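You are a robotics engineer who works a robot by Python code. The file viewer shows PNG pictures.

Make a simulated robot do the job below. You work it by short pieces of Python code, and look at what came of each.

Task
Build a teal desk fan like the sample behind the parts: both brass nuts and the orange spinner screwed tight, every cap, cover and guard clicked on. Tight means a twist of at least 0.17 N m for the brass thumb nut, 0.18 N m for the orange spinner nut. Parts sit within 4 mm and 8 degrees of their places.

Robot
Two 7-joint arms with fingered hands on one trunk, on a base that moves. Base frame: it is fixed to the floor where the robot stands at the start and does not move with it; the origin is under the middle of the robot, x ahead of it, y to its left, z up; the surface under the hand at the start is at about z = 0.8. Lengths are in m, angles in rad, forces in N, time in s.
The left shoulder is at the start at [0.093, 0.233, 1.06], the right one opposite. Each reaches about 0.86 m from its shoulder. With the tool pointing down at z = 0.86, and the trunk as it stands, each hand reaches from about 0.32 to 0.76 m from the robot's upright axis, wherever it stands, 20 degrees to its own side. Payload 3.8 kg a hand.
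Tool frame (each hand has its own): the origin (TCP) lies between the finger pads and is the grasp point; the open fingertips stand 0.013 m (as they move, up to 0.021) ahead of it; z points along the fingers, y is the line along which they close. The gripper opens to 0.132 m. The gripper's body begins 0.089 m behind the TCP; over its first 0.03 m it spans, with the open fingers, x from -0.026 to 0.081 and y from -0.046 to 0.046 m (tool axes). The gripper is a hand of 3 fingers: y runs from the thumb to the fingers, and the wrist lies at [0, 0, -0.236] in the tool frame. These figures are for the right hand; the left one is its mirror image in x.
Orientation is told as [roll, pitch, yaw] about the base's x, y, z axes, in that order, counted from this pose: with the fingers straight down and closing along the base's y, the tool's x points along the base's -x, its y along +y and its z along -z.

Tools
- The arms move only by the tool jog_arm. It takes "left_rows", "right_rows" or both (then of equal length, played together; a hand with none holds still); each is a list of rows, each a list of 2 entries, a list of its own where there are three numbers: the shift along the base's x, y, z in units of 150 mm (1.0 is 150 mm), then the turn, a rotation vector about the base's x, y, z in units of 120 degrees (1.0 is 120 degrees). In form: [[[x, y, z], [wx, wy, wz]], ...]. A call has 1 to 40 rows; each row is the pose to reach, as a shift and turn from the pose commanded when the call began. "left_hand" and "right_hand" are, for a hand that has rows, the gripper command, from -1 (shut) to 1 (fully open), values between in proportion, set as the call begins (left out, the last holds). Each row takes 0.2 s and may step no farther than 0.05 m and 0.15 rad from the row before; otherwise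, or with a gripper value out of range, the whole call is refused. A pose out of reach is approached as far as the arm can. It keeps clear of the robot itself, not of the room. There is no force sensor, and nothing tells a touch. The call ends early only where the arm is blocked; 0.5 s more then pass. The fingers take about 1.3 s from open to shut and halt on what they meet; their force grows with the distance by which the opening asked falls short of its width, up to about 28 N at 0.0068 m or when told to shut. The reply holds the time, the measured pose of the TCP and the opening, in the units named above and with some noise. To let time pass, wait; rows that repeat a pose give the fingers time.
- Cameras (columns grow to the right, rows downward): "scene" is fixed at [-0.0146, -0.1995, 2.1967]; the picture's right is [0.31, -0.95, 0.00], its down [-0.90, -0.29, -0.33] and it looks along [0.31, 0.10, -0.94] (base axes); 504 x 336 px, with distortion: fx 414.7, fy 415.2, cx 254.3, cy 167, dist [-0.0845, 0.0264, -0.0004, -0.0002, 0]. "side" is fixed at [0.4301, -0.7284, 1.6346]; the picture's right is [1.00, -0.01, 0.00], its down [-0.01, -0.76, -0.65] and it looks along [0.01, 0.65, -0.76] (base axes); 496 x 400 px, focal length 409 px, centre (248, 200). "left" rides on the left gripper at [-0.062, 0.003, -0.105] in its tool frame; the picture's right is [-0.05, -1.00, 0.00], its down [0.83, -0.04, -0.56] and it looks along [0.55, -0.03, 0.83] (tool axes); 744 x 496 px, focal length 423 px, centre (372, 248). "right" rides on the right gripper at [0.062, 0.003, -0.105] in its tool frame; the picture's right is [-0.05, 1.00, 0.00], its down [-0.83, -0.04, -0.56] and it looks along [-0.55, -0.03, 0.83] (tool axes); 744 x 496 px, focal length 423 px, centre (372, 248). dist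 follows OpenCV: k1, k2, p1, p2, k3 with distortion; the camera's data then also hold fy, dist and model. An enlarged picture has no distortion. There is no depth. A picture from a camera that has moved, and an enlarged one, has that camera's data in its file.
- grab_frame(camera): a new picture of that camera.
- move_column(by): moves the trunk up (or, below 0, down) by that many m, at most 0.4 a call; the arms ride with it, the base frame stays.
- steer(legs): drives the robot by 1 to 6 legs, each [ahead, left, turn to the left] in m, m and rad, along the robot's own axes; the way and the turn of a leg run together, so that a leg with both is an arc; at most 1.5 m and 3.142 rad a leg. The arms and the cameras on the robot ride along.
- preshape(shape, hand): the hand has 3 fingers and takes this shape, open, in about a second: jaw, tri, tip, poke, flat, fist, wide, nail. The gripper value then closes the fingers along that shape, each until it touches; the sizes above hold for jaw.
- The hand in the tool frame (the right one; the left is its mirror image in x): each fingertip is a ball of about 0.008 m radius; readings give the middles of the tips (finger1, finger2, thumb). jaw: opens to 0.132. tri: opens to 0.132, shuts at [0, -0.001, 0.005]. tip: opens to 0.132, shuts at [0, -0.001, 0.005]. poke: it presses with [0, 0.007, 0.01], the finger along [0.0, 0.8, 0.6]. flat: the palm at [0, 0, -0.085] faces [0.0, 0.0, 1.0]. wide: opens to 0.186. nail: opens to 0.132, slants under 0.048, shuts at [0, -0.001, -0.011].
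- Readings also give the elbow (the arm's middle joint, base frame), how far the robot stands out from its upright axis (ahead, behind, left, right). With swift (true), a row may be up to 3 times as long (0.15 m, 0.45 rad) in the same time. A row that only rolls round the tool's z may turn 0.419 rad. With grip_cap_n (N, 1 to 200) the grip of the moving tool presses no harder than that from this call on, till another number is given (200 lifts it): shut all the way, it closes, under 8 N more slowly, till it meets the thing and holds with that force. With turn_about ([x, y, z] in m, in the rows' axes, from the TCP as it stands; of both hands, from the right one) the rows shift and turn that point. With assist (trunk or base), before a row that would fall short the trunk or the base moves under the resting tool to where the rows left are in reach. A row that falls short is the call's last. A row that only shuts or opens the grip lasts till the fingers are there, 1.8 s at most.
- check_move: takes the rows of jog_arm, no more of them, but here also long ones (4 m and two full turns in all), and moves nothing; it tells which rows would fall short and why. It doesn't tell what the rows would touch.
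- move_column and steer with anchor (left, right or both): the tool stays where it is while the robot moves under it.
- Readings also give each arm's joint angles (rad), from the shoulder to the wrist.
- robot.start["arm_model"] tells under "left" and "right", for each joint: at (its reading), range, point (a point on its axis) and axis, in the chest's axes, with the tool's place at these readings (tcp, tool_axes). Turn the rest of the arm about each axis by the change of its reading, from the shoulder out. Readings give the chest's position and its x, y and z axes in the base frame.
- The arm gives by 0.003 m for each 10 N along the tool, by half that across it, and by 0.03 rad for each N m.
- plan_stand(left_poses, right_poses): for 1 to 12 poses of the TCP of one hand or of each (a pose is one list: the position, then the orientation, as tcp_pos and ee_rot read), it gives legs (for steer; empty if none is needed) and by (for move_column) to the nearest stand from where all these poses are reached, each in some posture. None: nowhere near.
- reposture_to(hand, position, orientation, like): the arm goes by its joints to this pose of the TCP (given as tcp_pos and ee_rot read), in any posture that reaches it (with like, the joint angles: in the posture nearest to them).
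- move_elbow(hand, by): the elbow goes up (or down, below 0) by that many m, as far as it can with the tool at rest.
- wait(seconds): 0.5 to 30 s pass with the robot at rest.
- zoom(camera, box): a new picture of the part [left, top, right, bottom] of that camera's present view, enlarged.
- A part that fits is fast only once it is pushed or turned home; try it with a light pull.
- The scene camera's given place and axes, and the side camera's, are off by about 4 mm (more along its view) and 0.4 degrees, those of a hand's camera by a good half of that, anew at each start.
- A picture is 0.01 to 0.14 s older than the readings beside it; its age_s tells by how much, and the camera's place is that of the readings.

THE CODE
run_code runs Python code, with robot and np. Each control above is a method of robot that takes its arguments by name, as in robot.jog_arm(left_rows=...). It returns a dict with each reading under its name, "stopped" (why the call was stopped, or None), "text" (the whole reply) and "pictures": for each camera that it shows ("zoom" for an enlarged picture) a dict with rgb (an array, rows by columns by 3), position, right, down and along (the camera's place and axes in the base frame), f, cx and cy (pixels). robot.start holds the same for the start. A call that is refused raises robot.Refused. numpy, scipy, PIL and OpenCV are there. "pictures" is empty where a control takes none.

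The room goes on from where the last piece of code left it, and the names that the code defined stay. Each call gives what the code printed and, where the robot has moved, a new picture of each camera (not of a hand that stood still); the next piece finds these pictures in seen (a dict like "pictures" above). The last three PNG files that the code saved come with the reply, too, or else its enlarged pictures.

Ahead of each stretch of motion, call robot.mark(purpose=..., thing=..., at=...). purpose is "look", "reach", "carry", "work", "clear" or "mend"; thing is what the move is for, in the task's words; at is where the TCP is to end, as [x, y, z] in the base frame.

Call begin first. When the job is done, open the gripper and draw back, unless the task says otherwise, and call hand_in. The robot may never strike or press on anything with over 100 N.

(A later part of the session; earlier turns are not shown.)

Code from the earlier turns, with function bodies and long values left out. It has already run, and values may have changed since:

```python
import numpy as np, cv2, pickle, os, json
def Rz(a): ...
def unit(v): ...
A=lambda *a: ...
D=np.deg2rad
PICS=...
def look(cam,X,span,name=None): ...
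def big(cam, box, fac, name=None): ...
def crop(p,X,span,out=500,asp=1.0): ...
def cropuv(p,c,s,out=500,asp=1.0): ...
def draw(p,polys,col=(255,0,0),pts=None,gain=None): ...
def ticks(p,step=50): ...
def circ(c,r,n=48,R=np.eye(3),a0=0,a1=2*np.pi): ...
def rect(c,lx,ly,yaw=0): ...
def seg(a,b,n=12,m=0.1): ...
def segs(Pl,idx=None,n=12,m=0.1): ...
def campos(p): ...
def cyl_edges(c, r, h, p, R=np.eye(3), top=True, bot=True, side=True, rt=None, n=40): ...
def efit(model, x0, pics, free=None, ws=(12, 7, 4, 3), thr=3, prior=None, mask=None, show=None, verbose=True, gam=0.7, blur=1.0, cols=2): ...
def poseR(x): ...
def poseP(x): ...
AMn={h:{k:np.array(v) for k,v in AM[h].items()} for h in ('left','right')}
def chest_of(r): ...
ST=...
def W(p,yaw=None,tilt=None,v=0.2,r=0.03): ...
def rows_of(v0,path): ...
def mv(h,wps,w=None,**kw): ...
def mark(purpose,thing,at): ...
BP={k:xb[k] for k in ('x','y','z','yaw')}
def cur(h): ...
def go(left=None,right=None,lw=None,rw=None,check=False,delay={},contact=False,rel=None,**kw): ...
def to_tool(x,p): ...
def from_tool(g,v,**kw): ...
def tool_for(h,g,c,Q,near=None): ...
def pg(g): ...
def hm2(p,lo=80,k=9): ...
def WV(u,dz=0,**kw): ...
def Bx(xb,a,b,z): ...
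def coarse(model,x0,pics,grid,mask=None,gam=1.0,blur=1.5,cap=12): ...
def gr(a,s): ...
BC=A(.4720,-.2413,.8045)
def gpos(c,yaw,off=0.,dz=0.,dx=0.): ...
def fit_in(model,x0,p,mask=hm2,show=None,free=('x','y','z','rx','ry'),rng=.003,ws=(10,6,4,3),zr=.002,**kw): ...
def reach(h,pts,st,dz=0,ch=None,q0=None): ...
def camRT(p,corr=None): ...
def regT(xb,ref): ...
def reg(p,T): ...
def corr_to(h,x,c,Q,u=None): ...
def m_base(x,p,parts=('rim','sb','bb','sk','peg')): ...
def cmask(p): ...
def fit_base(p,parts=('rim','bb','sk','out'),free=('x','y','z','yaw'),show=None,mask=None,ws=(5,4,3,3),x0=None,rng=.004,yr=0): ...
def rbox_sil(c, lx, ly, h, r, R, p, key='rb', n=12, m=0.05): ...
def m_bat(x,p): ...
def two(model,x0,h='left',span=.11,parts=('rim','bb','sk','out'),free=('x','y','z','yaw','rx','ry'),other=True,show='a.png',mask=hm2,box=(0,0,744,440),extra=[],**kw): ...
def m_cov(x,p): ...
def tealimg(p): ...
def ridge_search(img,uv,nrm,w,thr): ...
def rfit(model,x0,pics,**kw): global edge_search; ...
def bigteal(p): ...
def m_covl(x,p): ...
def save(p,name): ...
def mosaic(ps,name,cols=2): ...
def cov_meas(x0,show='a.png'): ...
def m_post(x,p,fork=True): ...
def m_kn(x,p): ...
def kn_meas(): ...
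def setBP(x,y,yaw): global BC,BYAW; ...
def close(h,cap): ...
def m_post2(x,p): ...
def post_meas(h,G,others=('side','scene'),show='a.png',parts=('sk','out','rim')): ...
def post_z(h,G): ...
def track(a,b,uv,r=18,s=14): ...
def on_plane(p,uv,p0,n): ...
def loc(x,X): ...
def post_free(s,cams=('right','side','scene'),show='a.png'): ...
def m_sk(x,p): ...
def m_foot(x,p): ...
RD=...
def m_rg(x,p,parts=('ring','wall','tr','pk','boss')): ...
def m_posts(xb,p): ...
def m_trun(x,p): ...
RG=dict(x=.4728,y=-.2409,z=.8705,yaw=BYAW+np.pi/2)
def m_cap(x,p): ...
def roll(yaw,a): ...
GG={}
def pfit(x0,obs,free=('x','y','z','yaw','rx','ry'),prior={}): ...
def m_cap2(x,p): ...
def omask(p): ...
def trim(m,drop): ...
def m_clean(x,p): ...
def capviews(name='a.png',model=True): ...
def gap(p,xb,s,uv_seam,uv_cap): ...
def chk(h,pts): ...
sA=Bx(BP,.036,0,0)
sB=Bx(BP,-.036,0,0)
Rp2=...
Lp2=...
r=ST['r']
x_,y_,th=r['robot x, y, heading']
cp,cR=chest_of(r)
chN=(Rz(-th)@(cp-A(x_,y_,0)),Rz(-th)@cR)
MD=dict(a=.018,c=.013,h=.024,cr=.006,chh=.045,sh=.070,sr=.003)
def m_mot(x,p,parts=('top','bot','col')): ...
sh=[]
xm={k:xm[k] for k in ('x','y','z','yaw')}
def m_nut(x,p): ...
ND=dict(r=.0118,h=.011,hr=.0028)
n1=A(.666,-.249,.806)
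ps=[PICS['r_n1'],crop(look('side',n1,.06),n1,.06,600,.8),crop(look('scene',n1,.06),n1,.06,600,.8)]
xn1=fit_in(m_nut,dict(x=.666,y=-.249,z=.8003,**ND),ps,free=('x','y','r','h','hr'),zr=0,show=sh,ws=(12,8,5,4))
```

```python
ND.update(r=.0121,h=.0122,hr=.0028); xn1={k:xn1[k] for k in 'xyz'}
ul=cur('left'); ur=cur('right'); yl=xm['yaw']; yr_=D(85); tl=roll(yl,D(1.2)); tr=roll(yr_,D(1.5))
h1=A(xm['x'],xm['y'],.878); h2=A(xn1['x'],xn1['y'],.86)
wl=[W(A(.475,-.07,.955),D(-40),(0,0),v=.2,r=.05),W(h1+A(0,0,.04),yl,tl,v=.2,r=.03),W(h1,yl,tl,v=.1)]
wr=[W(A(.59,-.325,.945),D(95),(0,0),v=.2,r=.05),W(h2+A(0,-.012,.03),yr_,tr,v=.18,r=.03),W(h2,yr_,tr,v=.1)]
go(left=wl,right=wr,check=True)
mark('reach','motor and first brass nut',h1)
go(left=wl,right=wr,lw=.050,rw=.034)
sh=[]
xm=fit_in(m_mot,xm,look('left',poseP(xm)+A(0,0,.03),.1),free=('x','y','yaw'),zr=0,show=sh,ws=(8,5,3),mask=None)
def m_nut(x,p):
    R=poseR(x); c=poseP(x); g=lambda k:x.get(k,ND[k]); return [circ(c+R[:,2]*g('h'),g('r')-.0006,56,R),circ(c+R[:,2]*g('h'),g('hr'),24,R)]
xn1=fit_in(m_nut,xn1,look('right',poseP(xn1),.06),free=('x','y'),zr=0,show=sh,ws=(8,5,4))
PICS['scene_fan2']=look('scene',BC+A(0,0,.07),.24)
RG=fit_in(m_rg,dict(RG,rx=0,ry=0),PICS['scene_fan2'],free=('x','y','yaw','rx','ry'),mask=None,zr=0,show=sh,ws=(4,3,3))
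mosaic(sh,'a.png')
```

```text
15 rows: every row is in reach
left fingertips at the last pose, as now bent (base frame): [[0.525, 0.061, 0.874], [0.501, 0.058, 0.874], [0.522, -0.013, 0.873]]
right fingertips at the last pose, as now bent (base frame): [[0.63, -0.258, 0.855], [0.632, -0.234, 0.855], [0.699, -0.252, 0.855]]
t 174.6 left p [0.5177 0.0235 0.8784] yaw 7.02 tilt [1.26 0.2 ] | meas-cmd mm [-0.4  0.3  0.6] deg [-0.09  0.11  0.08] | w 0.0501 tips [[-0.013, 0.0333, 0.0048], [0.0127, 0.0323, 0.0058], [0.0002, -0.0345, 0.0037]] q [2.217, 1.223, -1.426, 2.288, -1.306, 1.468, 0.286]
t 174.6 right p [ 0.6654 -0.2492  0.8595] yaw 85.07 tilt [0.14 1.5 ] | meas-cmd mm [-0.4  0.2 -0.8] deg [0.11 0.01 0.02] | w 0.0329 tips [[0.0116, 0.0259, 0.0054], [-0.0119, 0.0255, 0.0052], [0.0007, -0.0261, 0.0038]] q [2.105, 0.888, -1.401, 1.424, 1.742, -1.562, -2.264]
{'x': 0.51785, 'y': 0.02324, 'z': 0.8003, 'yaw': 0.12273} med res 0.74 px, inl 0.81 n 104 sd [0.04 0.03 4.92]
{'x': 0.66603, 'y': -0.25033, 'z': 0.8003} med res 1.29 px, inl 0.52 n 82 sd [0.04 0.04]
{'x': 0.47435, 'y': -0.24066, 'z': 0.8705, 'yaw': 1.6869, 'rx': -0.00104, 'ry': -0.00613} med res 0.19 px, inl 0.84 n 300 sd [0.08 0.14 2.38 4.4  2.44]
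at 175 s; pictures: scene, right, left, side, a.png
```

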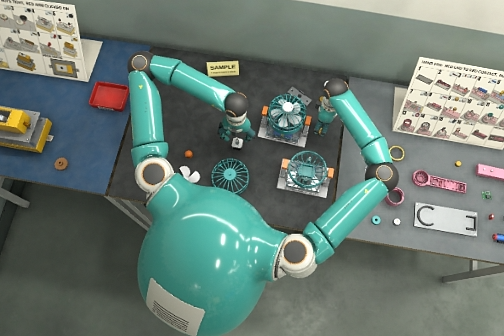

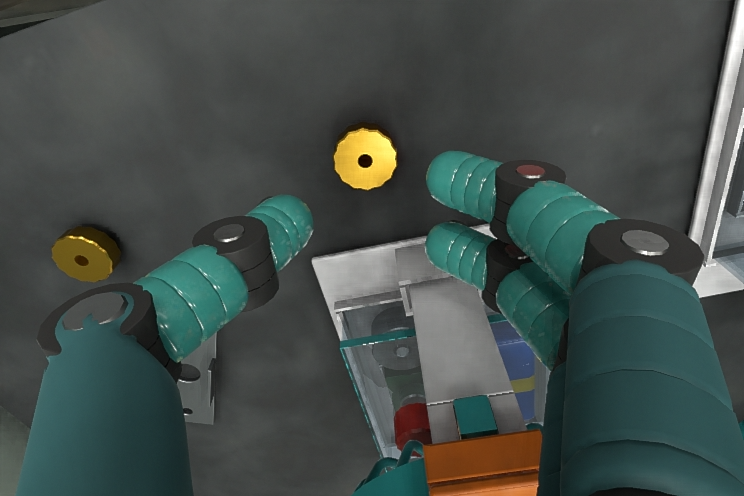

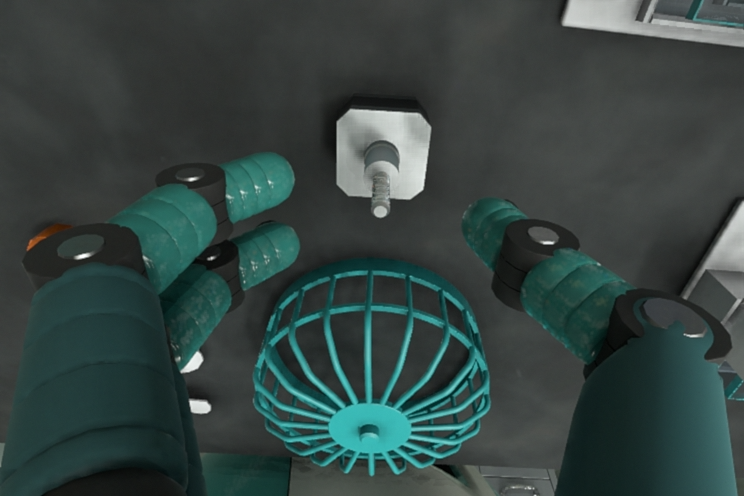

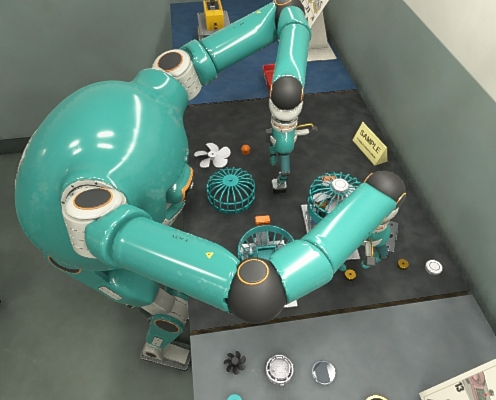

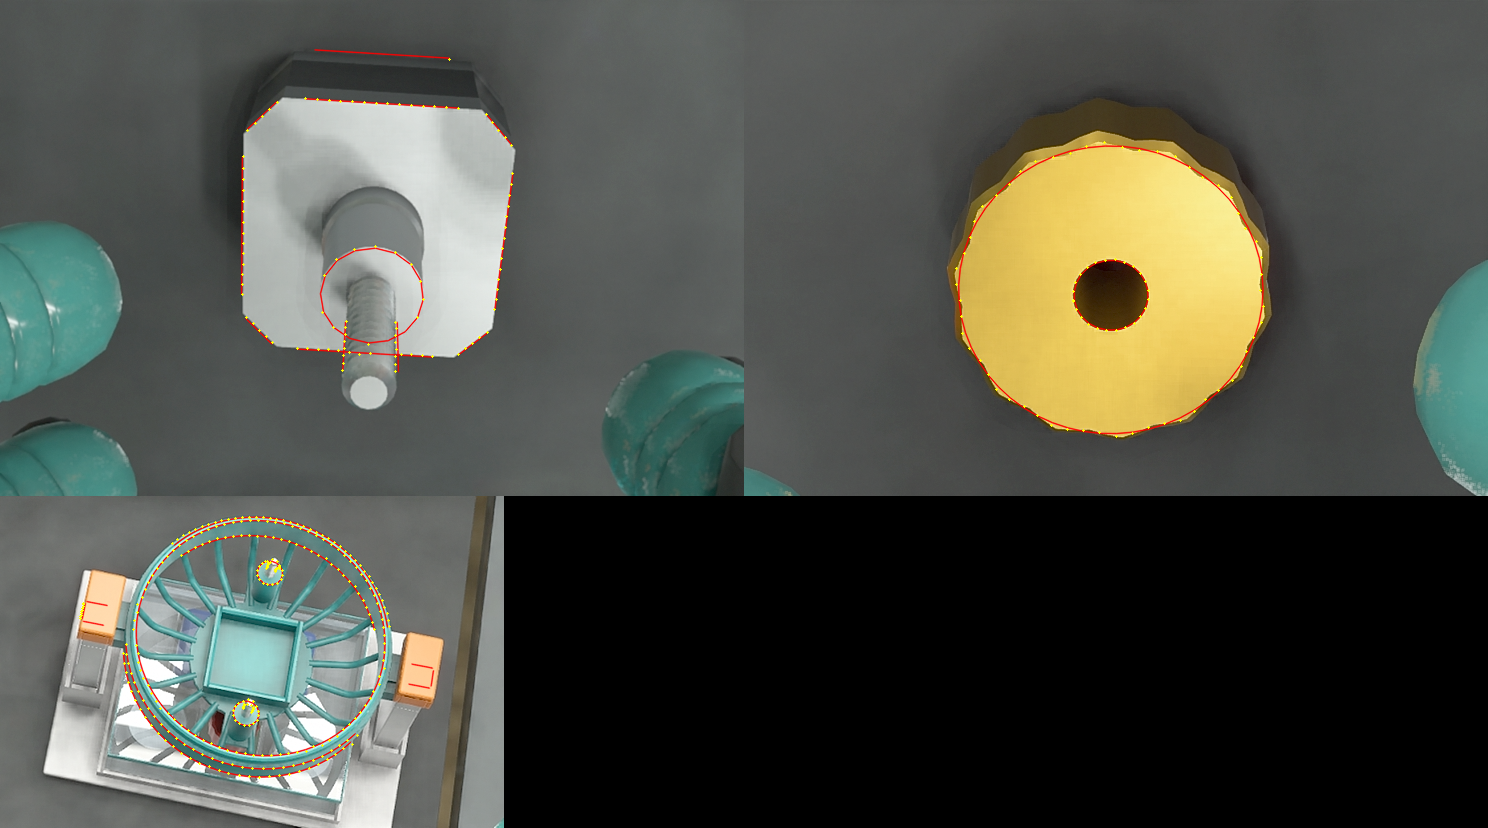

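```python
PICS['left_fg3']=big('left',[230,240,510,496],2.5); PICS['r_n2']=look('right',A(.7935,-.2225,.808),.06); PICS['r_sam']=big('right',[340,330,560,496],3)
yl=xm['yaw']; g1=gpos(A(xm['x'],xm['y'],.8256),yl,off=-.0005); g2=gpos(A(xn1['x'],xn1['y'],.8137),yr_,off=.0012)
mark('reach','motor and first brass nut',g1)
go(left=[W(g1+A(0,0,.02),yl,tl,v=.08,r=.008),W(g1,yl,tl,v=.045)],right=[W(g2+A(0,0,.02),yr_,tr,v=.08,r=.008),W(g2,yr_,tr,v=.045)])
go(left=np.tile(ST['cmd']['left'],(2,1)),right=np.tile(ST['cmd']['right'],(2,1)),lw=0,rw=0,grip_cap_n=18)
sh=[]
p=look('left',poseP(xm)+A(0,0,.035),.09); x=fit_in(m_mot,dict(xm,rx=0,ry=0),p,free=('x','y','z','yaw','rx','ry'),zr=0,show=sh,prior=dict(z=.0005)); GG['left']=to_tool(x,p); pg(GG['left'])
p=look('right',poseP(xn1)+A(0,0,.01),.05); x=fit_in(m_nut,dict(xn1,rx=0,ry=0),p,free=('x','y','z','rx','ry'),zr=0,show=sh,prior=dict(z=.0005)); GG['right']=to_tool(x,p); pg(GG['right'])
mosaic(sh,'a.png')
```

```text
t 176.0 left p [0.5181 0.024  0.8258] yaw 7.01 tilt [1.26 0.16] | meas-cmd mm [1.  0.8 0.7] deg [-0.07  0.21  0.04] | w 0.0501 tips [[-0.013, 0.0333, 0.0048], [0.0127, 0.0323, 0.0058], [0.0002, -0.0345, 0.0037]] q [2.105, 1.187, -1.48, 2.306, -1.459, 1.403, 0.321]
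t 176.0 right p [ 0.6674 -0.2503  0.814 ] yaw 85.05 tilt [0.12 1.45] | meas-cmd mm [0.7 0.4 0.9] deg [ 0.15 -0.03 -0.13] | w 0.0331 tips [[0.0116, 0.0259, 0.0054], [-0.0119, 0.0255, 0.0052], [0.0001, -0.0244, 0.0039]] q [2.03, 0.871, -1.414, 1.422, 1.684, -1.499, -2.267]
t 177.7 left p [0.5181 0.024  0.8258] yaw 7.01 tilt [1.26 0.16] | meas-cmd mm [0.7 0.6 0.1] deg [-0.05  0.07  0.  ] | w 0.0323 tips [[-0.0122, 0.0238, 0.005], [0.0123, 0.0235, 0.0046], [-0.0002, -0.024, 0.004]] q [2.105, 1.187, -1.48, 2.307, -1.461, 1.401, 0.323]
t 177.7 right p [ 0.6674 -0.2503  0.814 ] yaw 85.05 tilt [0.12 1.45] | meas-cmd mm [0.7 0.2 0.4] deg [ 0.14 -0.03 -0.12] | w 0.0165 tips [[0.012, 0.0134, 0.0046], [-0.0116, 0.0146, 0.0056], [0.0002, -0.0177, 0.0044]] q [2.03, 0.871, -1.414, 1.422, 1.684, -1.499, -2.267]
{'x': 0.51732, 'y': 0.02401, 'z': 0.80072, 'yaw': 0.12731, 'rx': -0.00945, 'ry': 0.00099} med res 0.43 px, inl 0.91 n 87 sd [0.12 0.08 0.15 4.69 1.96 2.63]
in hand mm [ 0.79 -0.46 25.1 ] axis tilt deg [-0.12  1.8 ] x-axis [-1.      0.005   0.0022]
{'x': 0.66755, 'y': -0.24994, 'z': 0.80031, 'rx': -0.00309, 'ry': -0.01704} med res 0.65 px, inl 0.71 n 55 sd [ 0.17  0.37  0.45 10.36 13.11]
in hand mm [-0.38 -0.43 13.68] axis tilt deg [-0.09  2.44] x-axis [-0.0864 -0.9954 -0.0424]
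at 178 s; pictures: scene, right, left, side, a.png
```

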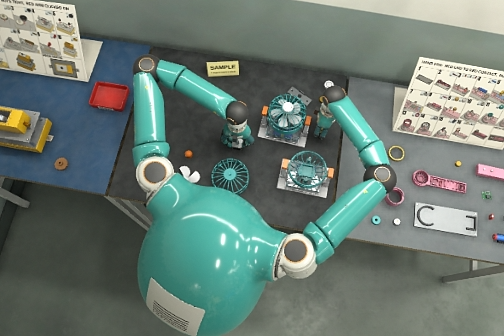

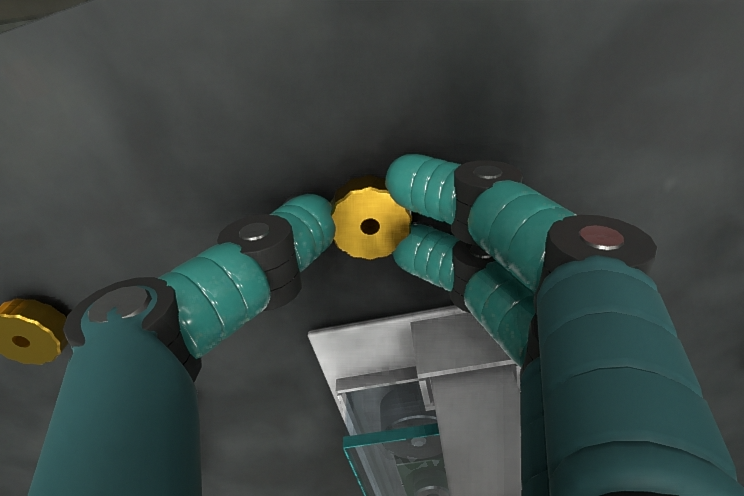

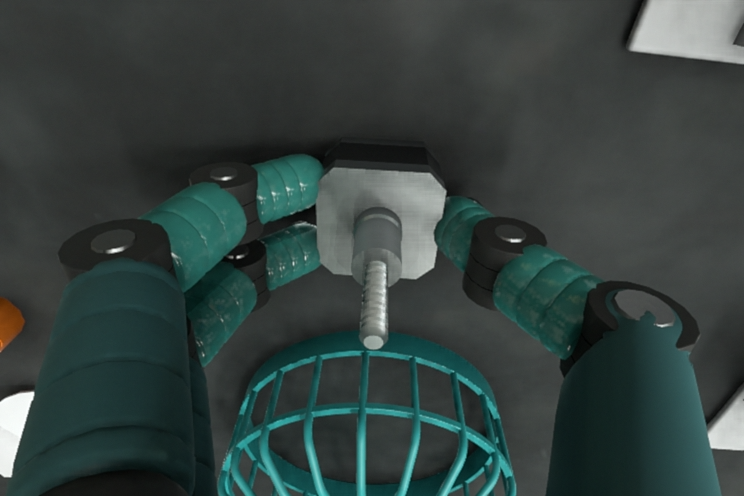

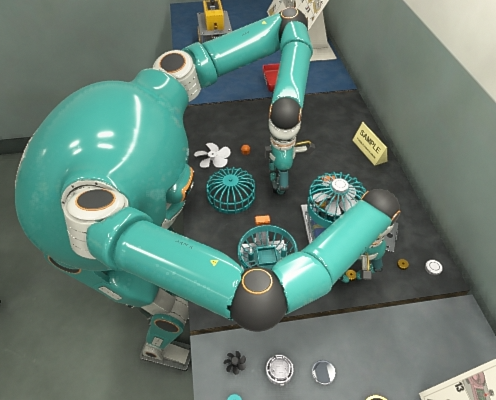

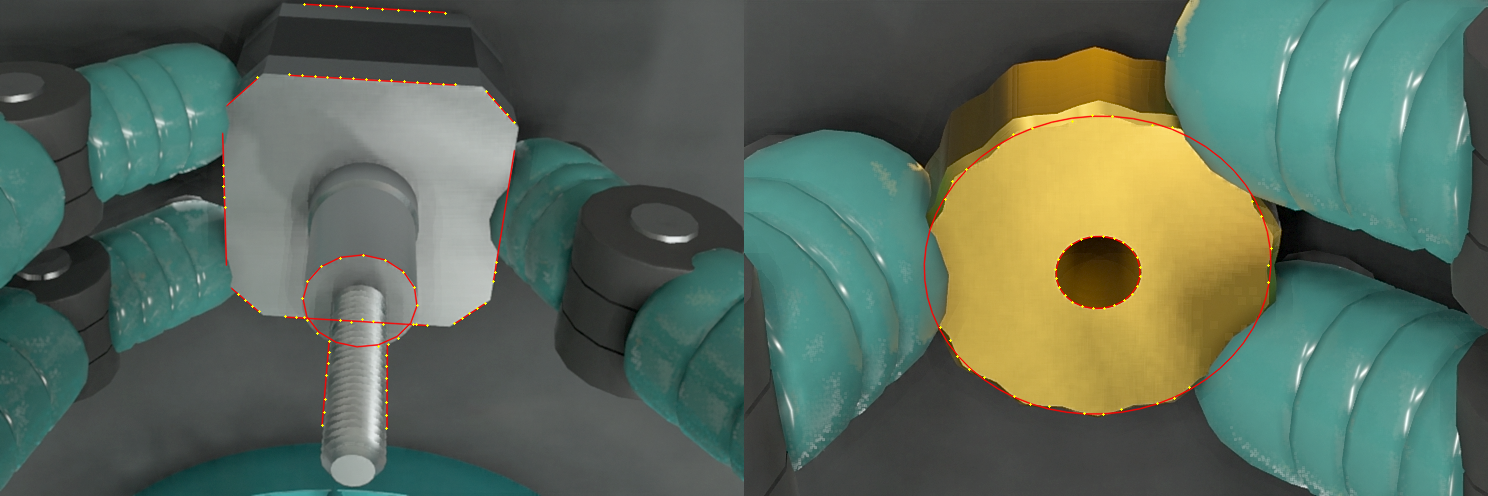

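```python
RG=dict(x=.4740,y=-.2407,z=.8705,yaw=1.685)
ul=cur('left'); ur=cur('right'); seat=A(RG['x'],RG['y'],.8735)
vl=tool_for('left',GG['left'],seat,Rz(RG['yaw']-np.pi/2),near=.1); print(vl,np.degrees(vl[3:]))
wait=A(.458,-.40,.95)
wl=[W(ul[:3]+A(-.003,-.003,.09),ul[3],ul[4:],v=.12,r=.04),W(A(.47,-.11,.965),vl[3],vl[4:],v=.2,r=.04),WV(vl,.066,v=.18,r=.02),WV(vl,.018,v=.07)]
wr=[W(ur[:3]+A(0,-.004,.05),ur[3],ur[4:],v=.1,r=.03),W(A(.61,-.34,.92),ur[3],ur[4:],v=.2,r=.06),W(wait,ur[3],ur[4:],v=.2)]
go(left=wl,right=wr,check=True)
mark('carry','motor',vl)
go(left=wl,right=wr)
def rg_fit(p,x0=None,parts=('ring','wall','boss'),free=('x','y','z','yaw','rx','ry'),show=None,ws=(5,4,3,3),rng=.003):
    m=lambda x,p:m_rg(x,p,parts); x0=dict(x0 or RG); x0.setdefault('rx',0); x0.setdefault('ry',0)
    x=coarse(m,x0,[p],dict(x=gr(rng,.0003),y=gr(rng,.0003)),None,gam=.7)
    return efit(m,x,[p],free=list(free),ws=ws,show=show,prior=dict(z=.001,rx=.02,ry=.02,yaw=.02))
sh=[]
pl=big('left',[60,0,700,470],1.6); xg_l=rg_fit(pl,show=sh); 
x0=from_tool(GG['left'],cur('left')); xml=efit(m_mot,x0,[pl],ws=(6,4,3),show=sh,mask=hm2,prior=dict(z=.001))
print('motor in guard frame (left cam)',loc(xg_l,poseP(xml)),np.degrees([xml['rx'],xml['ry'],xml['yaw']-xg_l['yaw']+np.pi/2]))
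pr=look('right',poseP(RG)+A(0,0,.03),.17); xg_r=rg_fit(pr,show=sh); xmr=efit(m_mot,x0,[pr],free=['x','y'],ws=(8,5,3),show=sh,mask=hm2)
print('motor in guard frame (right cam)',loc(xg_r,poseP(xmr)))
mosaic(sh,'a.png')
```

```text
[ 0.4748 -0.241   0.8986  0.1092  0.0315  0.0014] [6.2577 1.8048 0.0809]
15 rows: every row is in reach
left fingertips at the last pose, as now bent (base frame): [[0.484, -0.215, 0.912], [0.46, -0.218, 0.912], [0.477, -0.264, 0.911]]
right fingertips at the last pose, as now bent (base frame): [[0.443, -0.411, 0.945], [0.444, -0.387, 0.945], [0.475, -0.401, 0.945]]
t 181.1 left p [ 0.4744 -0.2407  0.9162] yaw 6.38 tilt [1.71 0.16] | meas-cmd mm [-0.6  0.5 -0.7] deg [ 0.2  -0.16  0.13] | w 0.0323 tips [[-0.0122, 0.0238, 0.005], [0.0123, 0.0235, 0.0046], [-0.0002, -0.024, 0.004]] q [2.44, 0.386, -1.421, 1.536, -1.21, 1.518, 0.401]
t 181.1 right p [ 0.4578 -0.3995  0.9504] yaw 85.12 tilt [0.09 1.51] | meas-cmd mm [-0.3  0.9  0.6] deg [ 0.13 -0.05  0.1 ] | w 0.0167 tips [[0.012, 0.0134, 0.0046], [-0.0116, 0.0146, 0.0056], [0.0002, -0.0177, 0.0044]] q [2.142, 1.71, -1.258, 2.147, 1.979, -1.691, -2.302]
{'x': 0.47137, 'y': -0.24099, 'z': 0.87048, 'yaw': 1.67488, 'rx': 0.00342, 'ry': -0.01215} med res 0.69 px, inl 0.75 n 165 sd [0.21 0.07 0.27 1.68 2.19 4.57]
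{'x': 0.47399, 'y': -0.24033, 'z': 0.89121, 'yaw': 0.11522, 'rx': 0.00477, 'ry': -0.00519} med res 0.17 px, inl 0.93 n 40 sd [0.26 0.13 0.27 7.13 3.72 5.28]
motor in guard frame (left cam) [ 0.4329 -2.9391 20.6897] [ 0.2735 -0.2972  0.6383]
{'x': 0.47485, 'y': -0.24031, 'z': 0.8706, 'yaw': 1.68729, 'rx': -0.00069, 'ry': 0.00063} med res 0.45 px, inl 0.91 n 252 sd [0.05 0.17 0.11 3.04 1.13 1.09]
{'x': 0.47316, 'y': -0.23991, 'z': 0.89106, 'yaw': 0.1163, 'rx': -0.00164, 'ry': 0.00133} med res 0.69 px, inl 0.78 n 18 sd [0.14 0.21]
motor in guard frame (right cam) [ 0.5877  1.6451 20.4531]
scaled a.png 0.879
at 181 s; pictures: scene, right, left, side, a.png
```

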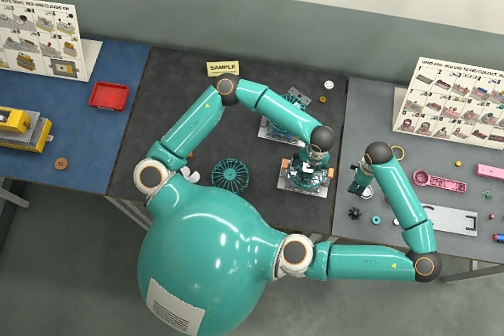

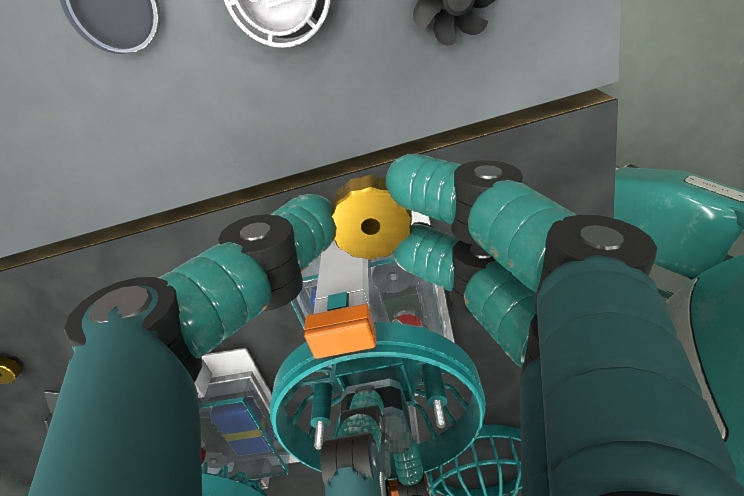

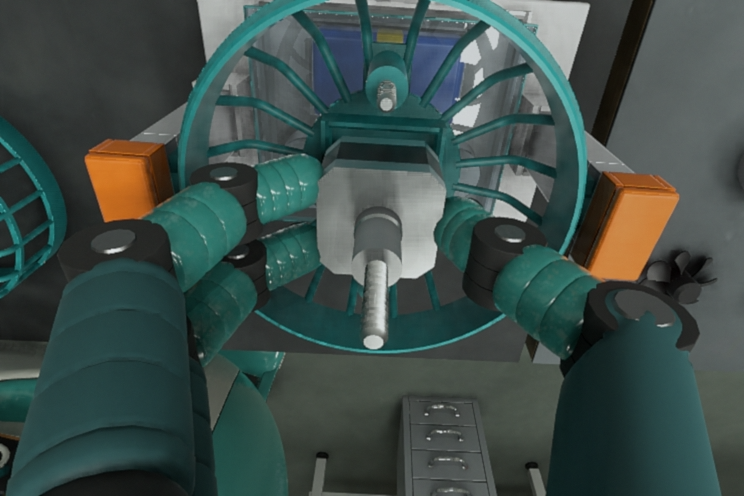

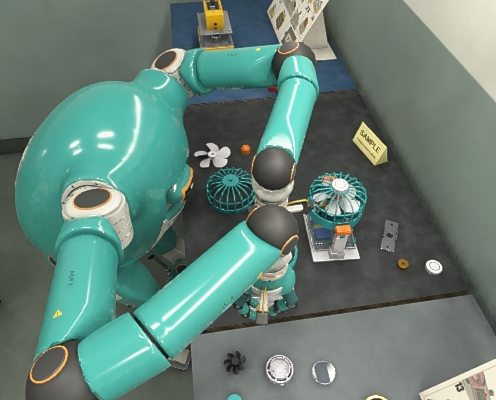

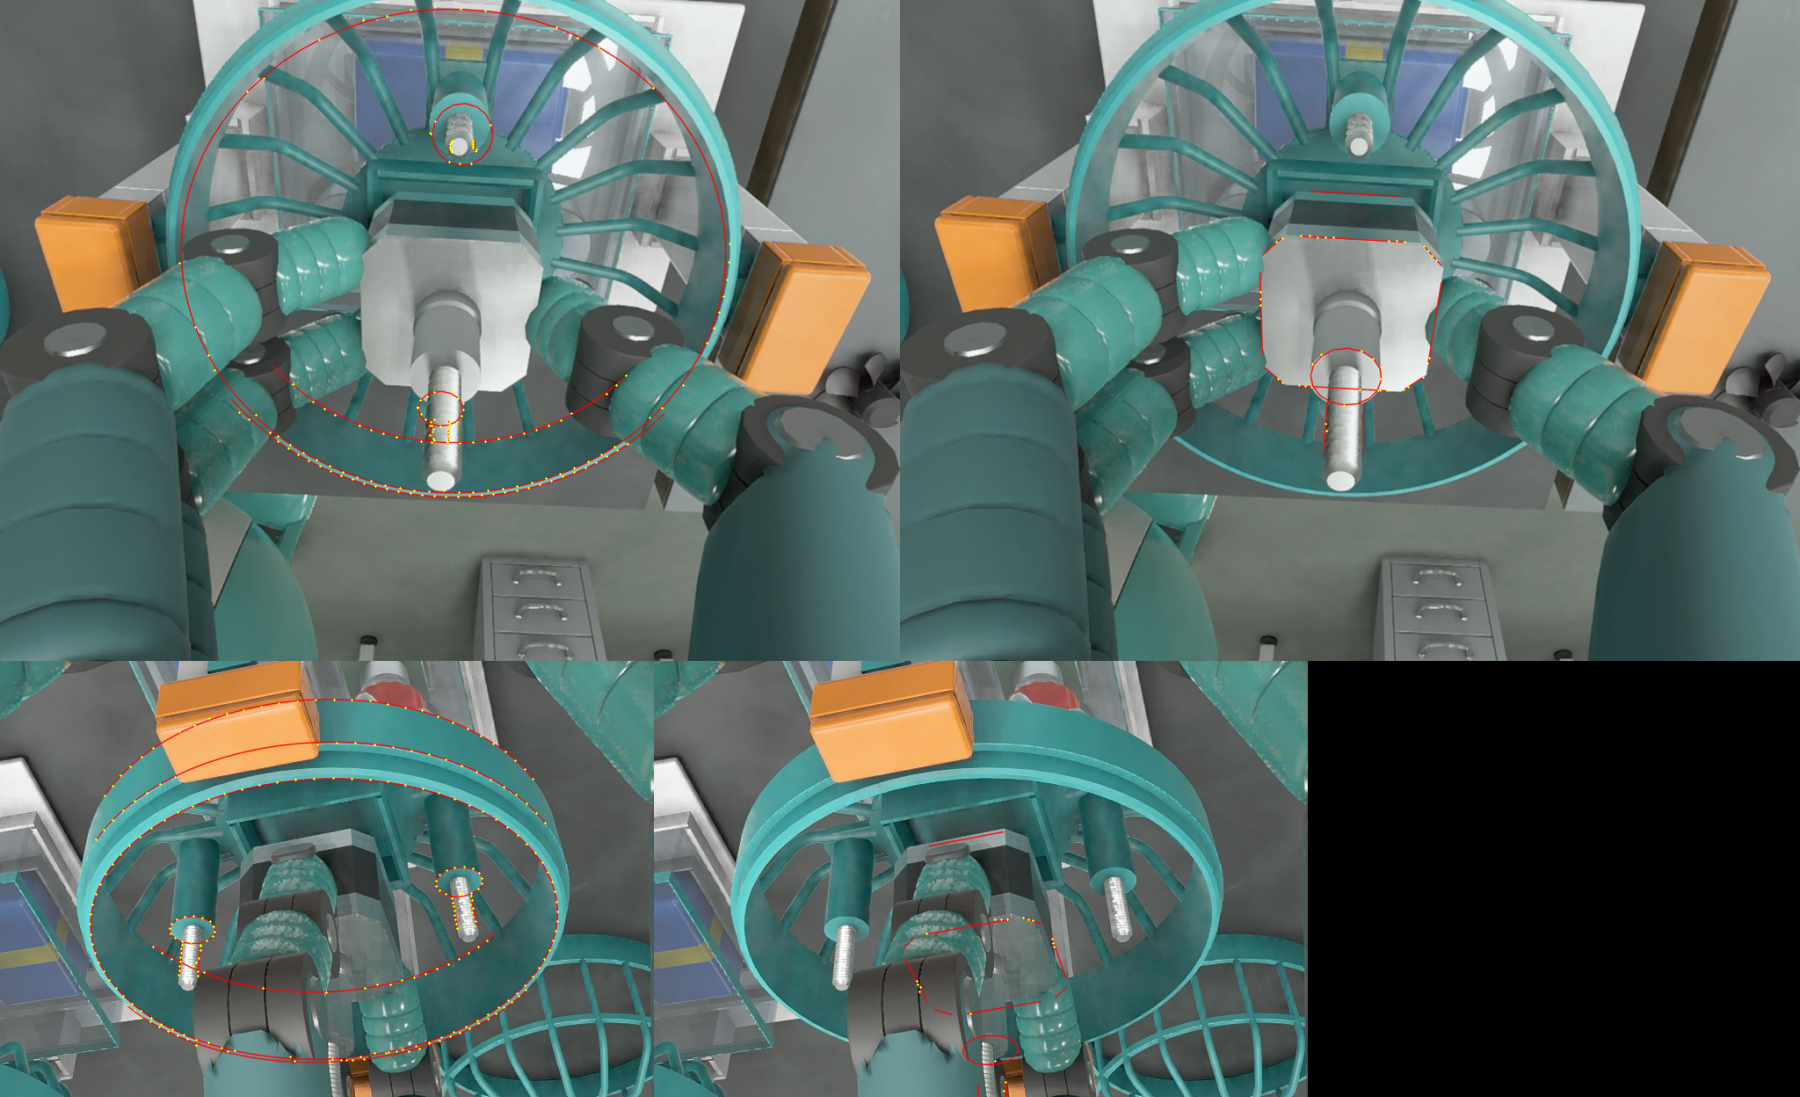

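```python
def m_rg2(x,p,parts):
    o=m_rg(x,p,[k for k in parts if k not in('boss','bossA','bossB','pkn')]); R=poseR(x); c=poseP(x); L=lambda a,b,z: c+R@A(a,b,z)
    for s,k in ((-1,'bossA'),(1,'bossB')):
        if k in parts or 'boss' in parts: o+=[circ(L(0,s*RD['bd'],RD['bz']),RD['br'],24,R)]
    return o
def rg_fit(p,x0=None,parts=('ring','wall','boss'),free=('x','y','z','yaw','rx','ry'),show=None,ws=(4,3,3),rng=.003,zr=.003,mask=None):
    m=lambda x,p:m_rg2(x,p,parts); x0=dict(x0 or RG); x0.setdefault('rx',0); x0.setdefault('ry',0)
    x=coarse(m,x0,[p],dict(x=gr(rng,.0003),y=gr(rng,.0003),z=gr(zr,.0005)),mask,gam=.7,blur=1.2)
    return efit(m,x,[p],free=list(free),ws=ws,show=show,prior=dict(z=.002,rx=.02,ry=.02,yaw=.02),mask=mask)
sh=[]; xg_l=rg_fit(pl,show=sh,parts=('ring','wall','bossA'),rng=.004)
print('motor in guard frame (left cam)',loc(xg_l,poseP(xml)),np.degrees([xml['rx'],xml['ry'],xml['yaw']-xg_l['yaw']+np.pi/2]))
mosaic([draw(sh[0],[poseP(xg_l)+rect(A(0,0,RD['pz']),RD['po'],RD['po'])@poseR(xg_l).T],(0,0,255))],'a.png')
```

```text
{'x': 0.47323, 'y': -0.24056, 'z': 0.87185, 'yaw': 1.6853, 'rx': -0.00326, 'ry': -0.00053} med res 0.45 px, inl 0.85 n 154 sd [0.07 0.06 0.09 2.15 2.55 2.13]
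motor in guard frame (left cam) [ 0.0762 -0.7844 19.3537] [ 0.2735 -0.2972  0.041 ]
at 181 s; pictures: a.png
```

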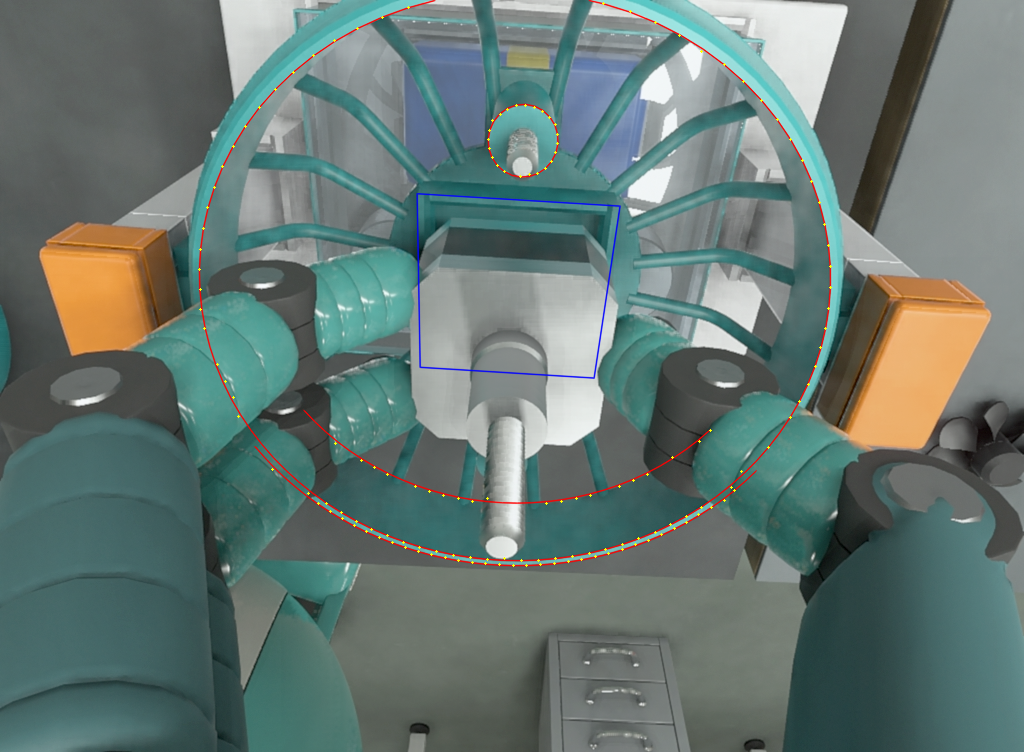

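```python
c=A(RG['x'],RG['y'],.895)
q1=look('right',c,.075); q2=crop(look('scene',c,.08),c,.08,744,.667)
def pk(x): return [poseP(x)+rect(A(0,0,RD['pz']),RD['po'],RD['po'])@poseR(x).T]
def motfull(x):
    R=poseR(x); c=poseP(x); a,k=MD['a'],MD['c']; V=np.array([[a,-k],[a,k],[k,a],[-k,a],[-a,k],[-a,-k],[-k,-a],[k,-a],[a,-k]]); return [c+np.c_[V,np.full(9,z)]@R.T for z in (0,MD['h'])]
xx=dict(xml,x=xg_r['x']+.0008,y=xg_r['y']+.0001,z=xg_r['z']+.0194)
xx2=dict(xml,x=.47435+.0008,y=-.24066+.0001,z=.8705+.0194)
mosaic([draw(draw(q1,pk(xg_r),(0,0,255),gain=.7),motfull(xx)),draw(draw(q2,pk(dict(RG,x=.47435,y=-.24066)),(0,0,255),gain=.7),motfull(xx2))],'a.png')
```

```text
at 181 s; pictures: a.png
```

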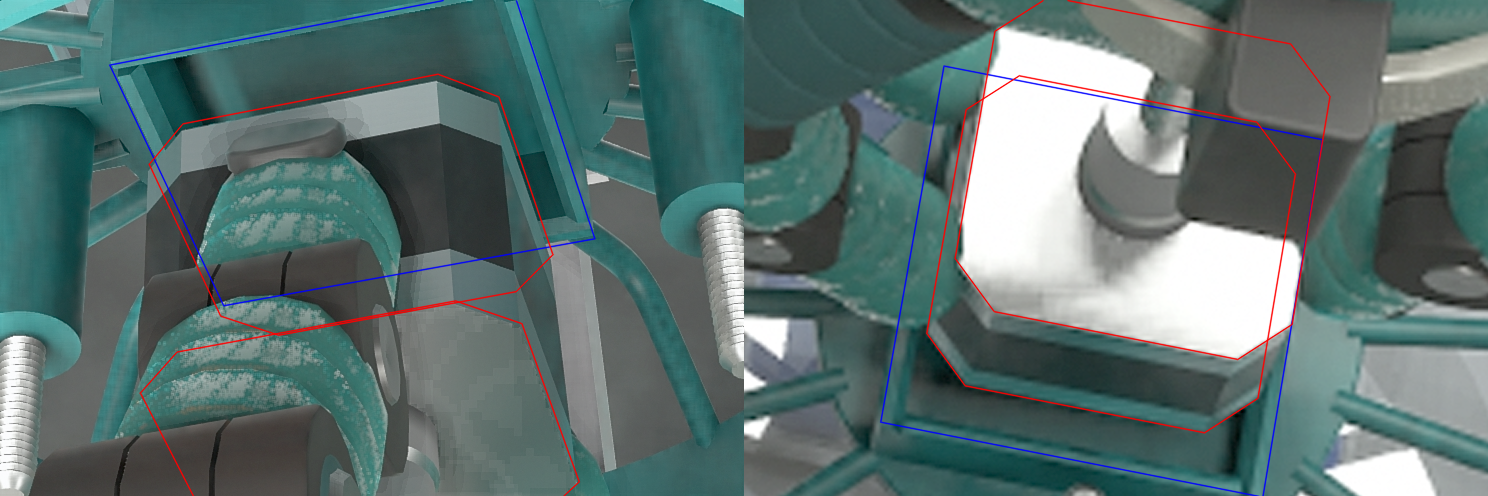

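```python
MD['h']=.0243; MD['chh']-=.0009; MD['sh']-=.0009
u=cur('left'); u[:3]+=A(-.0008,-.0001,0); vseat=u.copy(); vseat[2]-=.0162
mv('left',[WV(u,-.004,v=.025,r=.002),WV(vseat,v=.025,r=.001),WV(vseat,-.0035,v=.02)],contact='left')
sh=[]; pl=big('left',[60,0,700,470],1.6); xg_l=rg_fit(pl,show=sh,parts=('ring','wall','bossA'),rng=.004)
x0=from_tool(GG['left'],cur('left')); x0['z']+=.0009; xml=efit(m_mot,x0,[pl],ws=(6,4,3),show=sh,mask=hm2,prior=dict(z=.001))
print('motor in guard frame (left cam)',loc(xg_l,poseP(xml)),np.degrees([xml['rx'],xml['ry'],xml['yaw']-xg_l['yaw']+np.pi/2]))
mosaic([sh[0],look('right',c,.09)],'a.png')
```

```text
t 182.4 left p [ 0.4738 -0.2403  0.8983] yaw 6.52 tilt [1.59 0.21] | meas-cmd mm [0.2 0.4 1.8] deg [ 0.14 -0.12  0.05] | w 0.0326 tips [[-0.0122, 0.0238, 0.005], [0.0123, 0.0235, 0.0046], [-0.0002, -0.024, 0.004]] q [2.414, 0.38, -1.438, 1.552, -1.236, 1.491, 0.412]
{'x': 0.47319, 'y': -0.24044, 'z': 0.87133, 'yaw': 1.68434, 'rx': -0.004, 'ry': 0.00103} med res 0.53 px, inl 0.89 n 154 sd [0.05 0.05 0.07 1.96 1.94 1.77]
{'x': 0.47289, 'y': -0.24043, 'z': 0.8745, 'yaw': 0.13469, 'rx': -0.01995, 'ry': 0.00197} med res 0.23 px, inl 0.84 n 25 sd [ 0.47  0.2   0.52 14.79  3.98  5.23]
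motor in guard frame (left cam) [0.0237 0.3097 3.1734] [-1.1429  0.1127  1.2121]
at 182 s; pictures: scene, left, side, a.png
```

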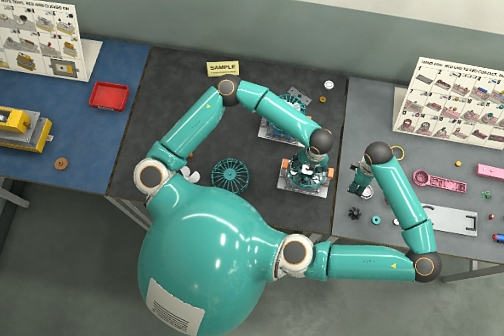

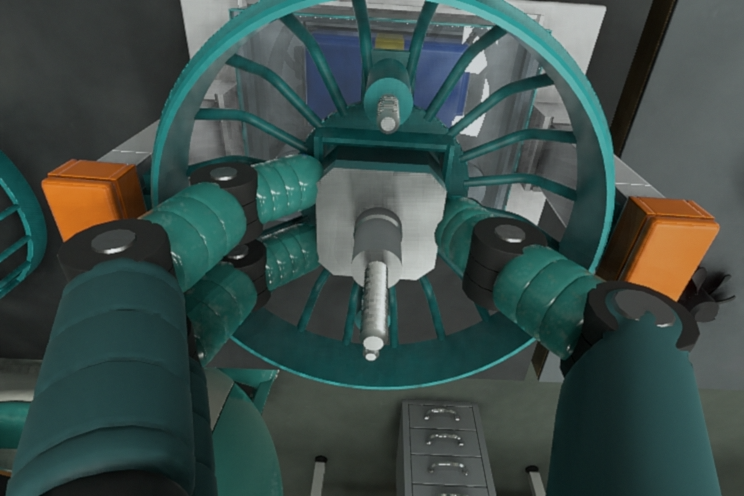

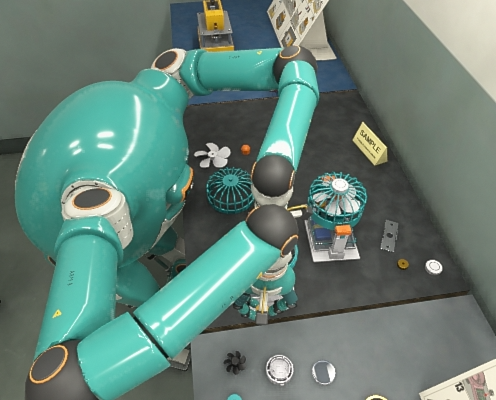

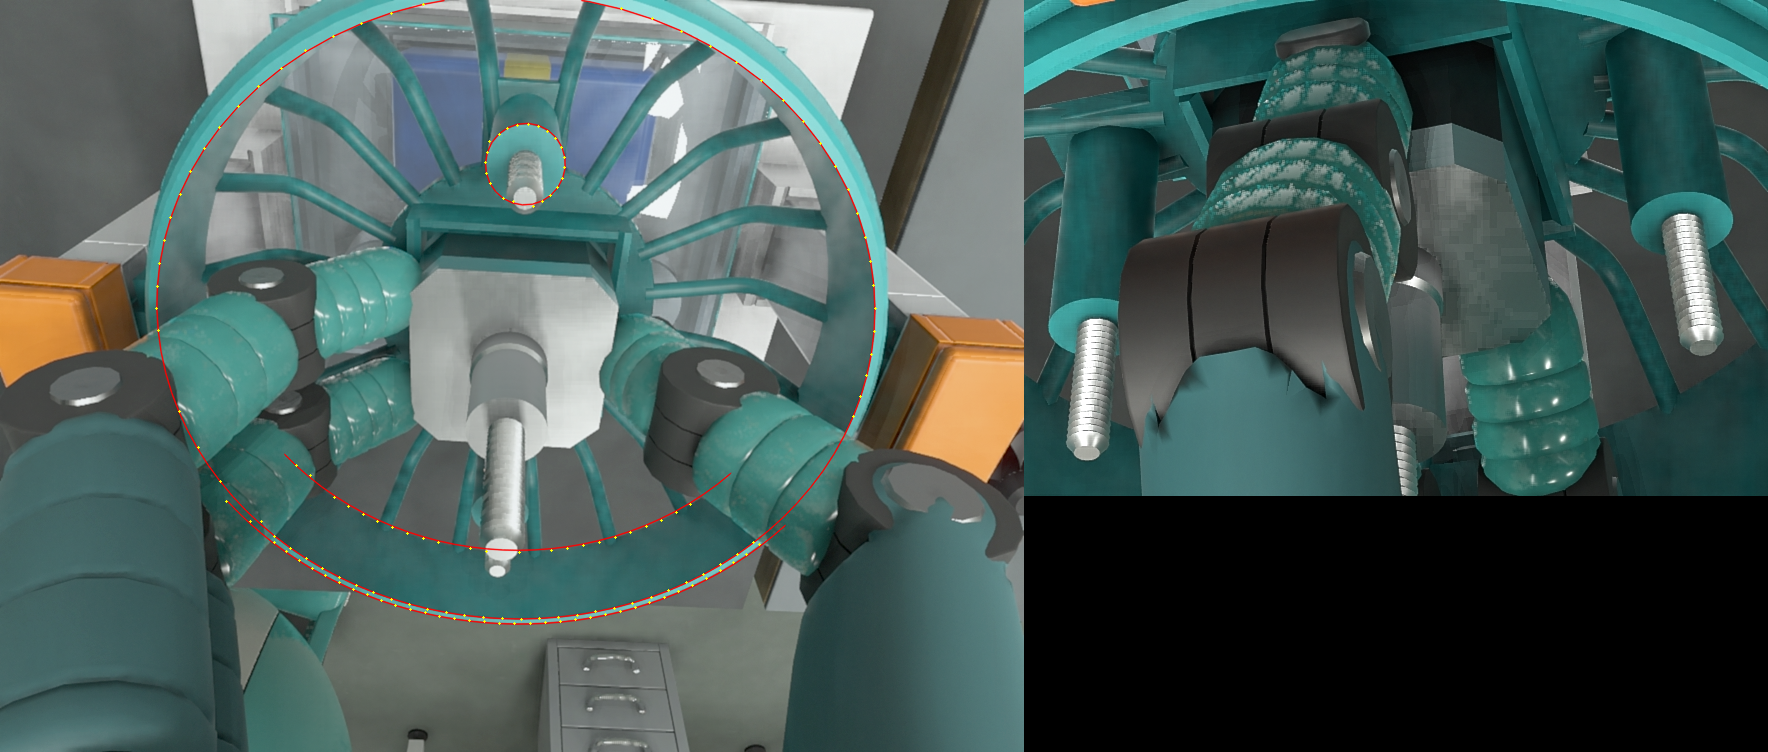

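```python
KD=dict(L=.098,Wd=.032,t=.003,hr=.0075,sr=.0032,tl=.030,th=.012,tt=.002)
def m_br(x,p,parts=('pl','holes','tabs')):
    R=poseR(x); c=poseP(x); g=lambda k:x.get(k,KD[k]); L=lambda a,b,z: c+R@A(a,b,z); o=[]; l,w,t=g('L')/2,g('Wd')/2,g('t')
    if 'pl' in parts:
        for s in (-1,1):
            o+=[seg(L(s*l,-w,t),L(s*l,w,t),14,.08)]+[seg(L(s*.028,e*w,t),L(s*l,e*w,t),10,.08) for e in (-1,1)]
    if 'holes' in parts: o+=[circ(L(0,0,t),g('hr'),24,R)]+[circ(L(s*.036,0,t),g('sr'),14,R) for s in (-1,1)]
    if 'tabs' in parts:
        for e in (-1,1): o+=segs(c+rect(A(0,e*(w-g('tt')/2),g('th')),g('tl'),g('tt'))@R.T,idx=[0,2],n=12,m=.05)
    return o
bc=A(.7852,-.1345,.803); PICS['br_s']=crop(look('side',bc,.15),bc,.15,744,.9); PICS['br_c']=crop(look('scene',bc,.15),bc,.15,744,.8)
xk=dict(x=.7852,y=-.1345,z=.8003,yaw=D(69.1))
mosaic([ticks(draw(PICS[n],m_br(xk,PICS[n]),gain=.7)) for n in ('r_br','br_s','br_c')],'a.png',2)
```

```text
at 182 s; pictures: a.png
```

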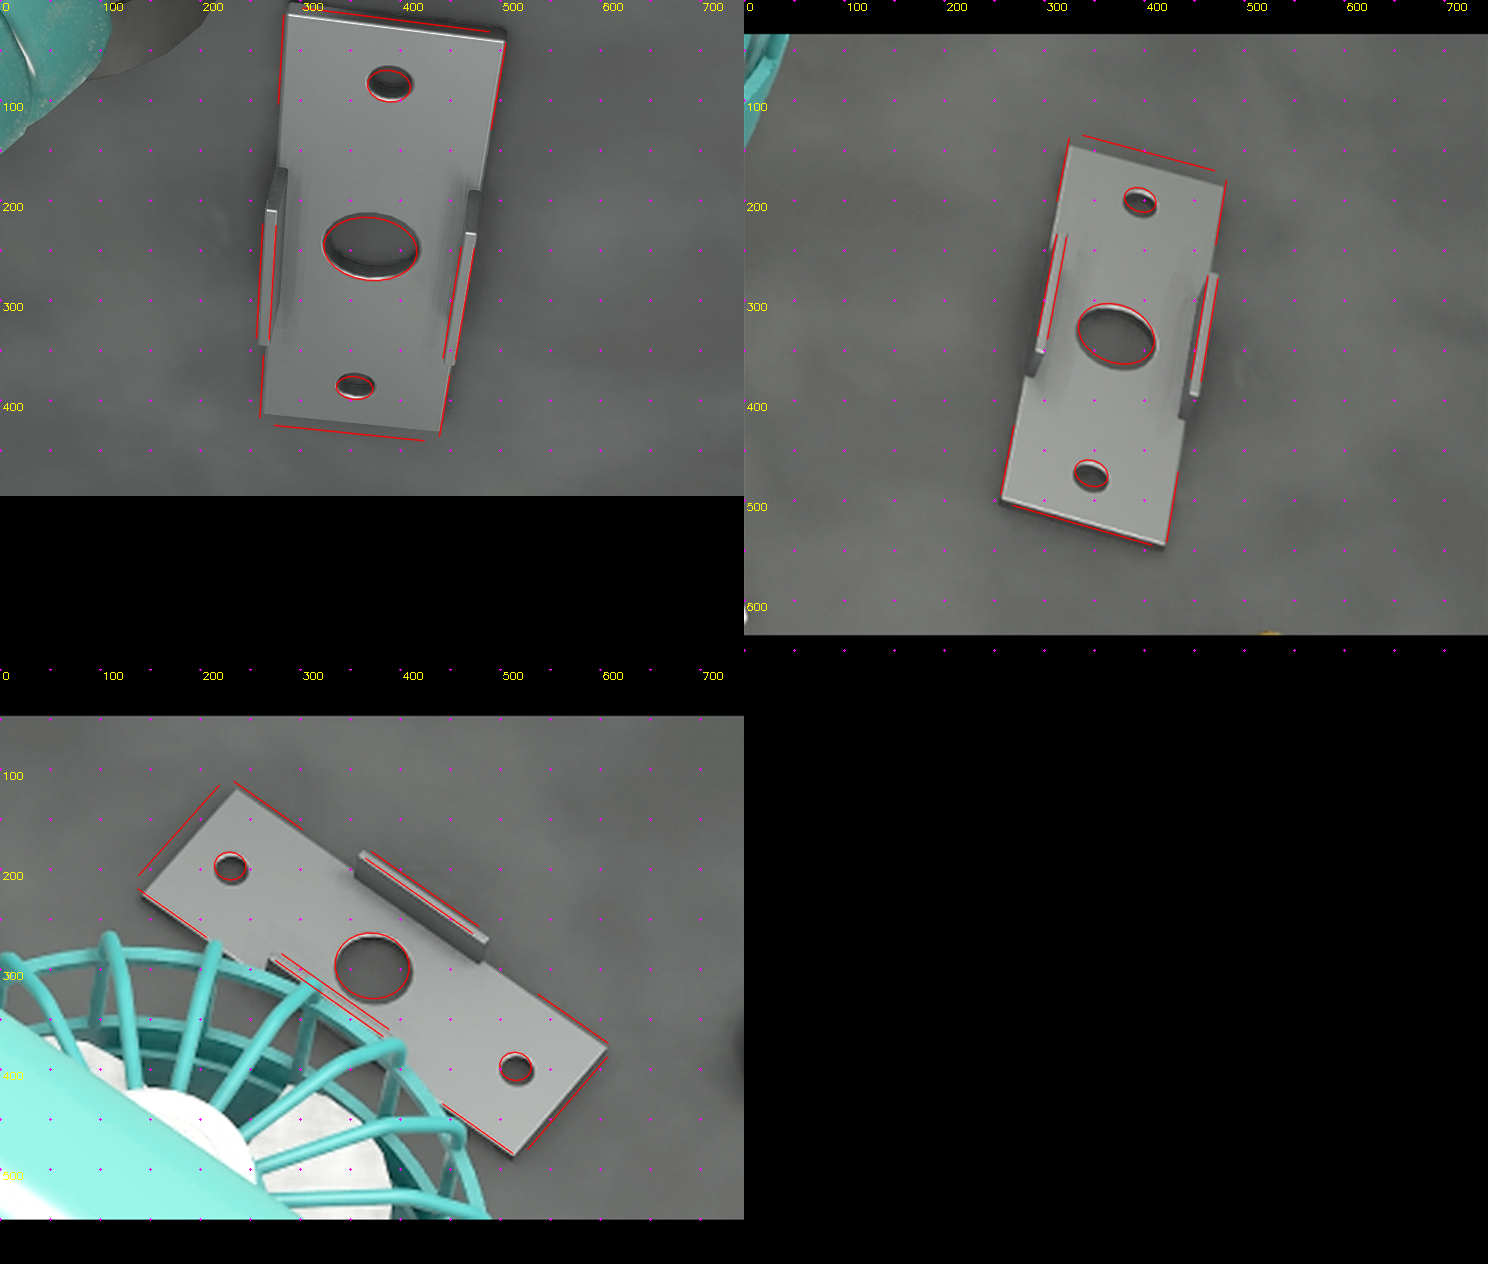

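```python
KD.update(L=.094,t=.0024,hr=.0078,sr=.0034,th=.0112)
xk=efit(m_br,dict(xk,**KD),[PICS[n] for n in ('r_br','br_s','br_c')],free=['x','y','yaw','L','Wd','t','hr','sr','th'],ws=(5,4,3),prior={k:.001 for k in KD})
KD.update({k:float(xk[k]) for k in KD}); xk={k:xk[k] for k in ('x','y','z','yaw')}
u=ST['cmd']['left'].copy(); u[2]+=.002
yl=xk['yaw']; tl=roll(yl,D(1.5)); h1=A(xk['x']-.002,xk['y'],.858)
wps=[W(A(.49,-.235,1.0),D(15),(0,0),v=.15,r=.03),W(A(.66,-.17,1.0),D(50),(0,D(-3)),v=.22,r=.04),W(A(.752,-.142,.985),D(66),(0,D(-4)),v=.2,r=.025),W(A(.776,-.136,.91),yl,(0,D(-2)),v=.15,r=.03),W(h1,yl,tl,v=.1)]
mv('left',[WV(u,.06)]+wps,check=True)
```

```text
{'x': 0.78489, 'y': -0.1351, 'z': 0.8003, 'yaw': 1.20722, 'L': 0.09369, 'Wd': 0.03182, 't': 0.00199, 'hr': 0.00781, 'sr': 0.00336, 'tl': 0.03, 'th': 0.01117, 'tt': 0.002} med res 0.63 px, inl 0.81 n 477 sd [0.03 0.04 0.66 0.07 0.04 0.07 0.05 0.04 0.11]
18 rows: every row is in reach
left fingertips at the last pose, as now bent (base frame): [[0.765, -0.115, 0.854], [0.756, -0.138, 0.854], [0.805, -0.144, 0.853]]
at 182 s; pictures: scene, side
```

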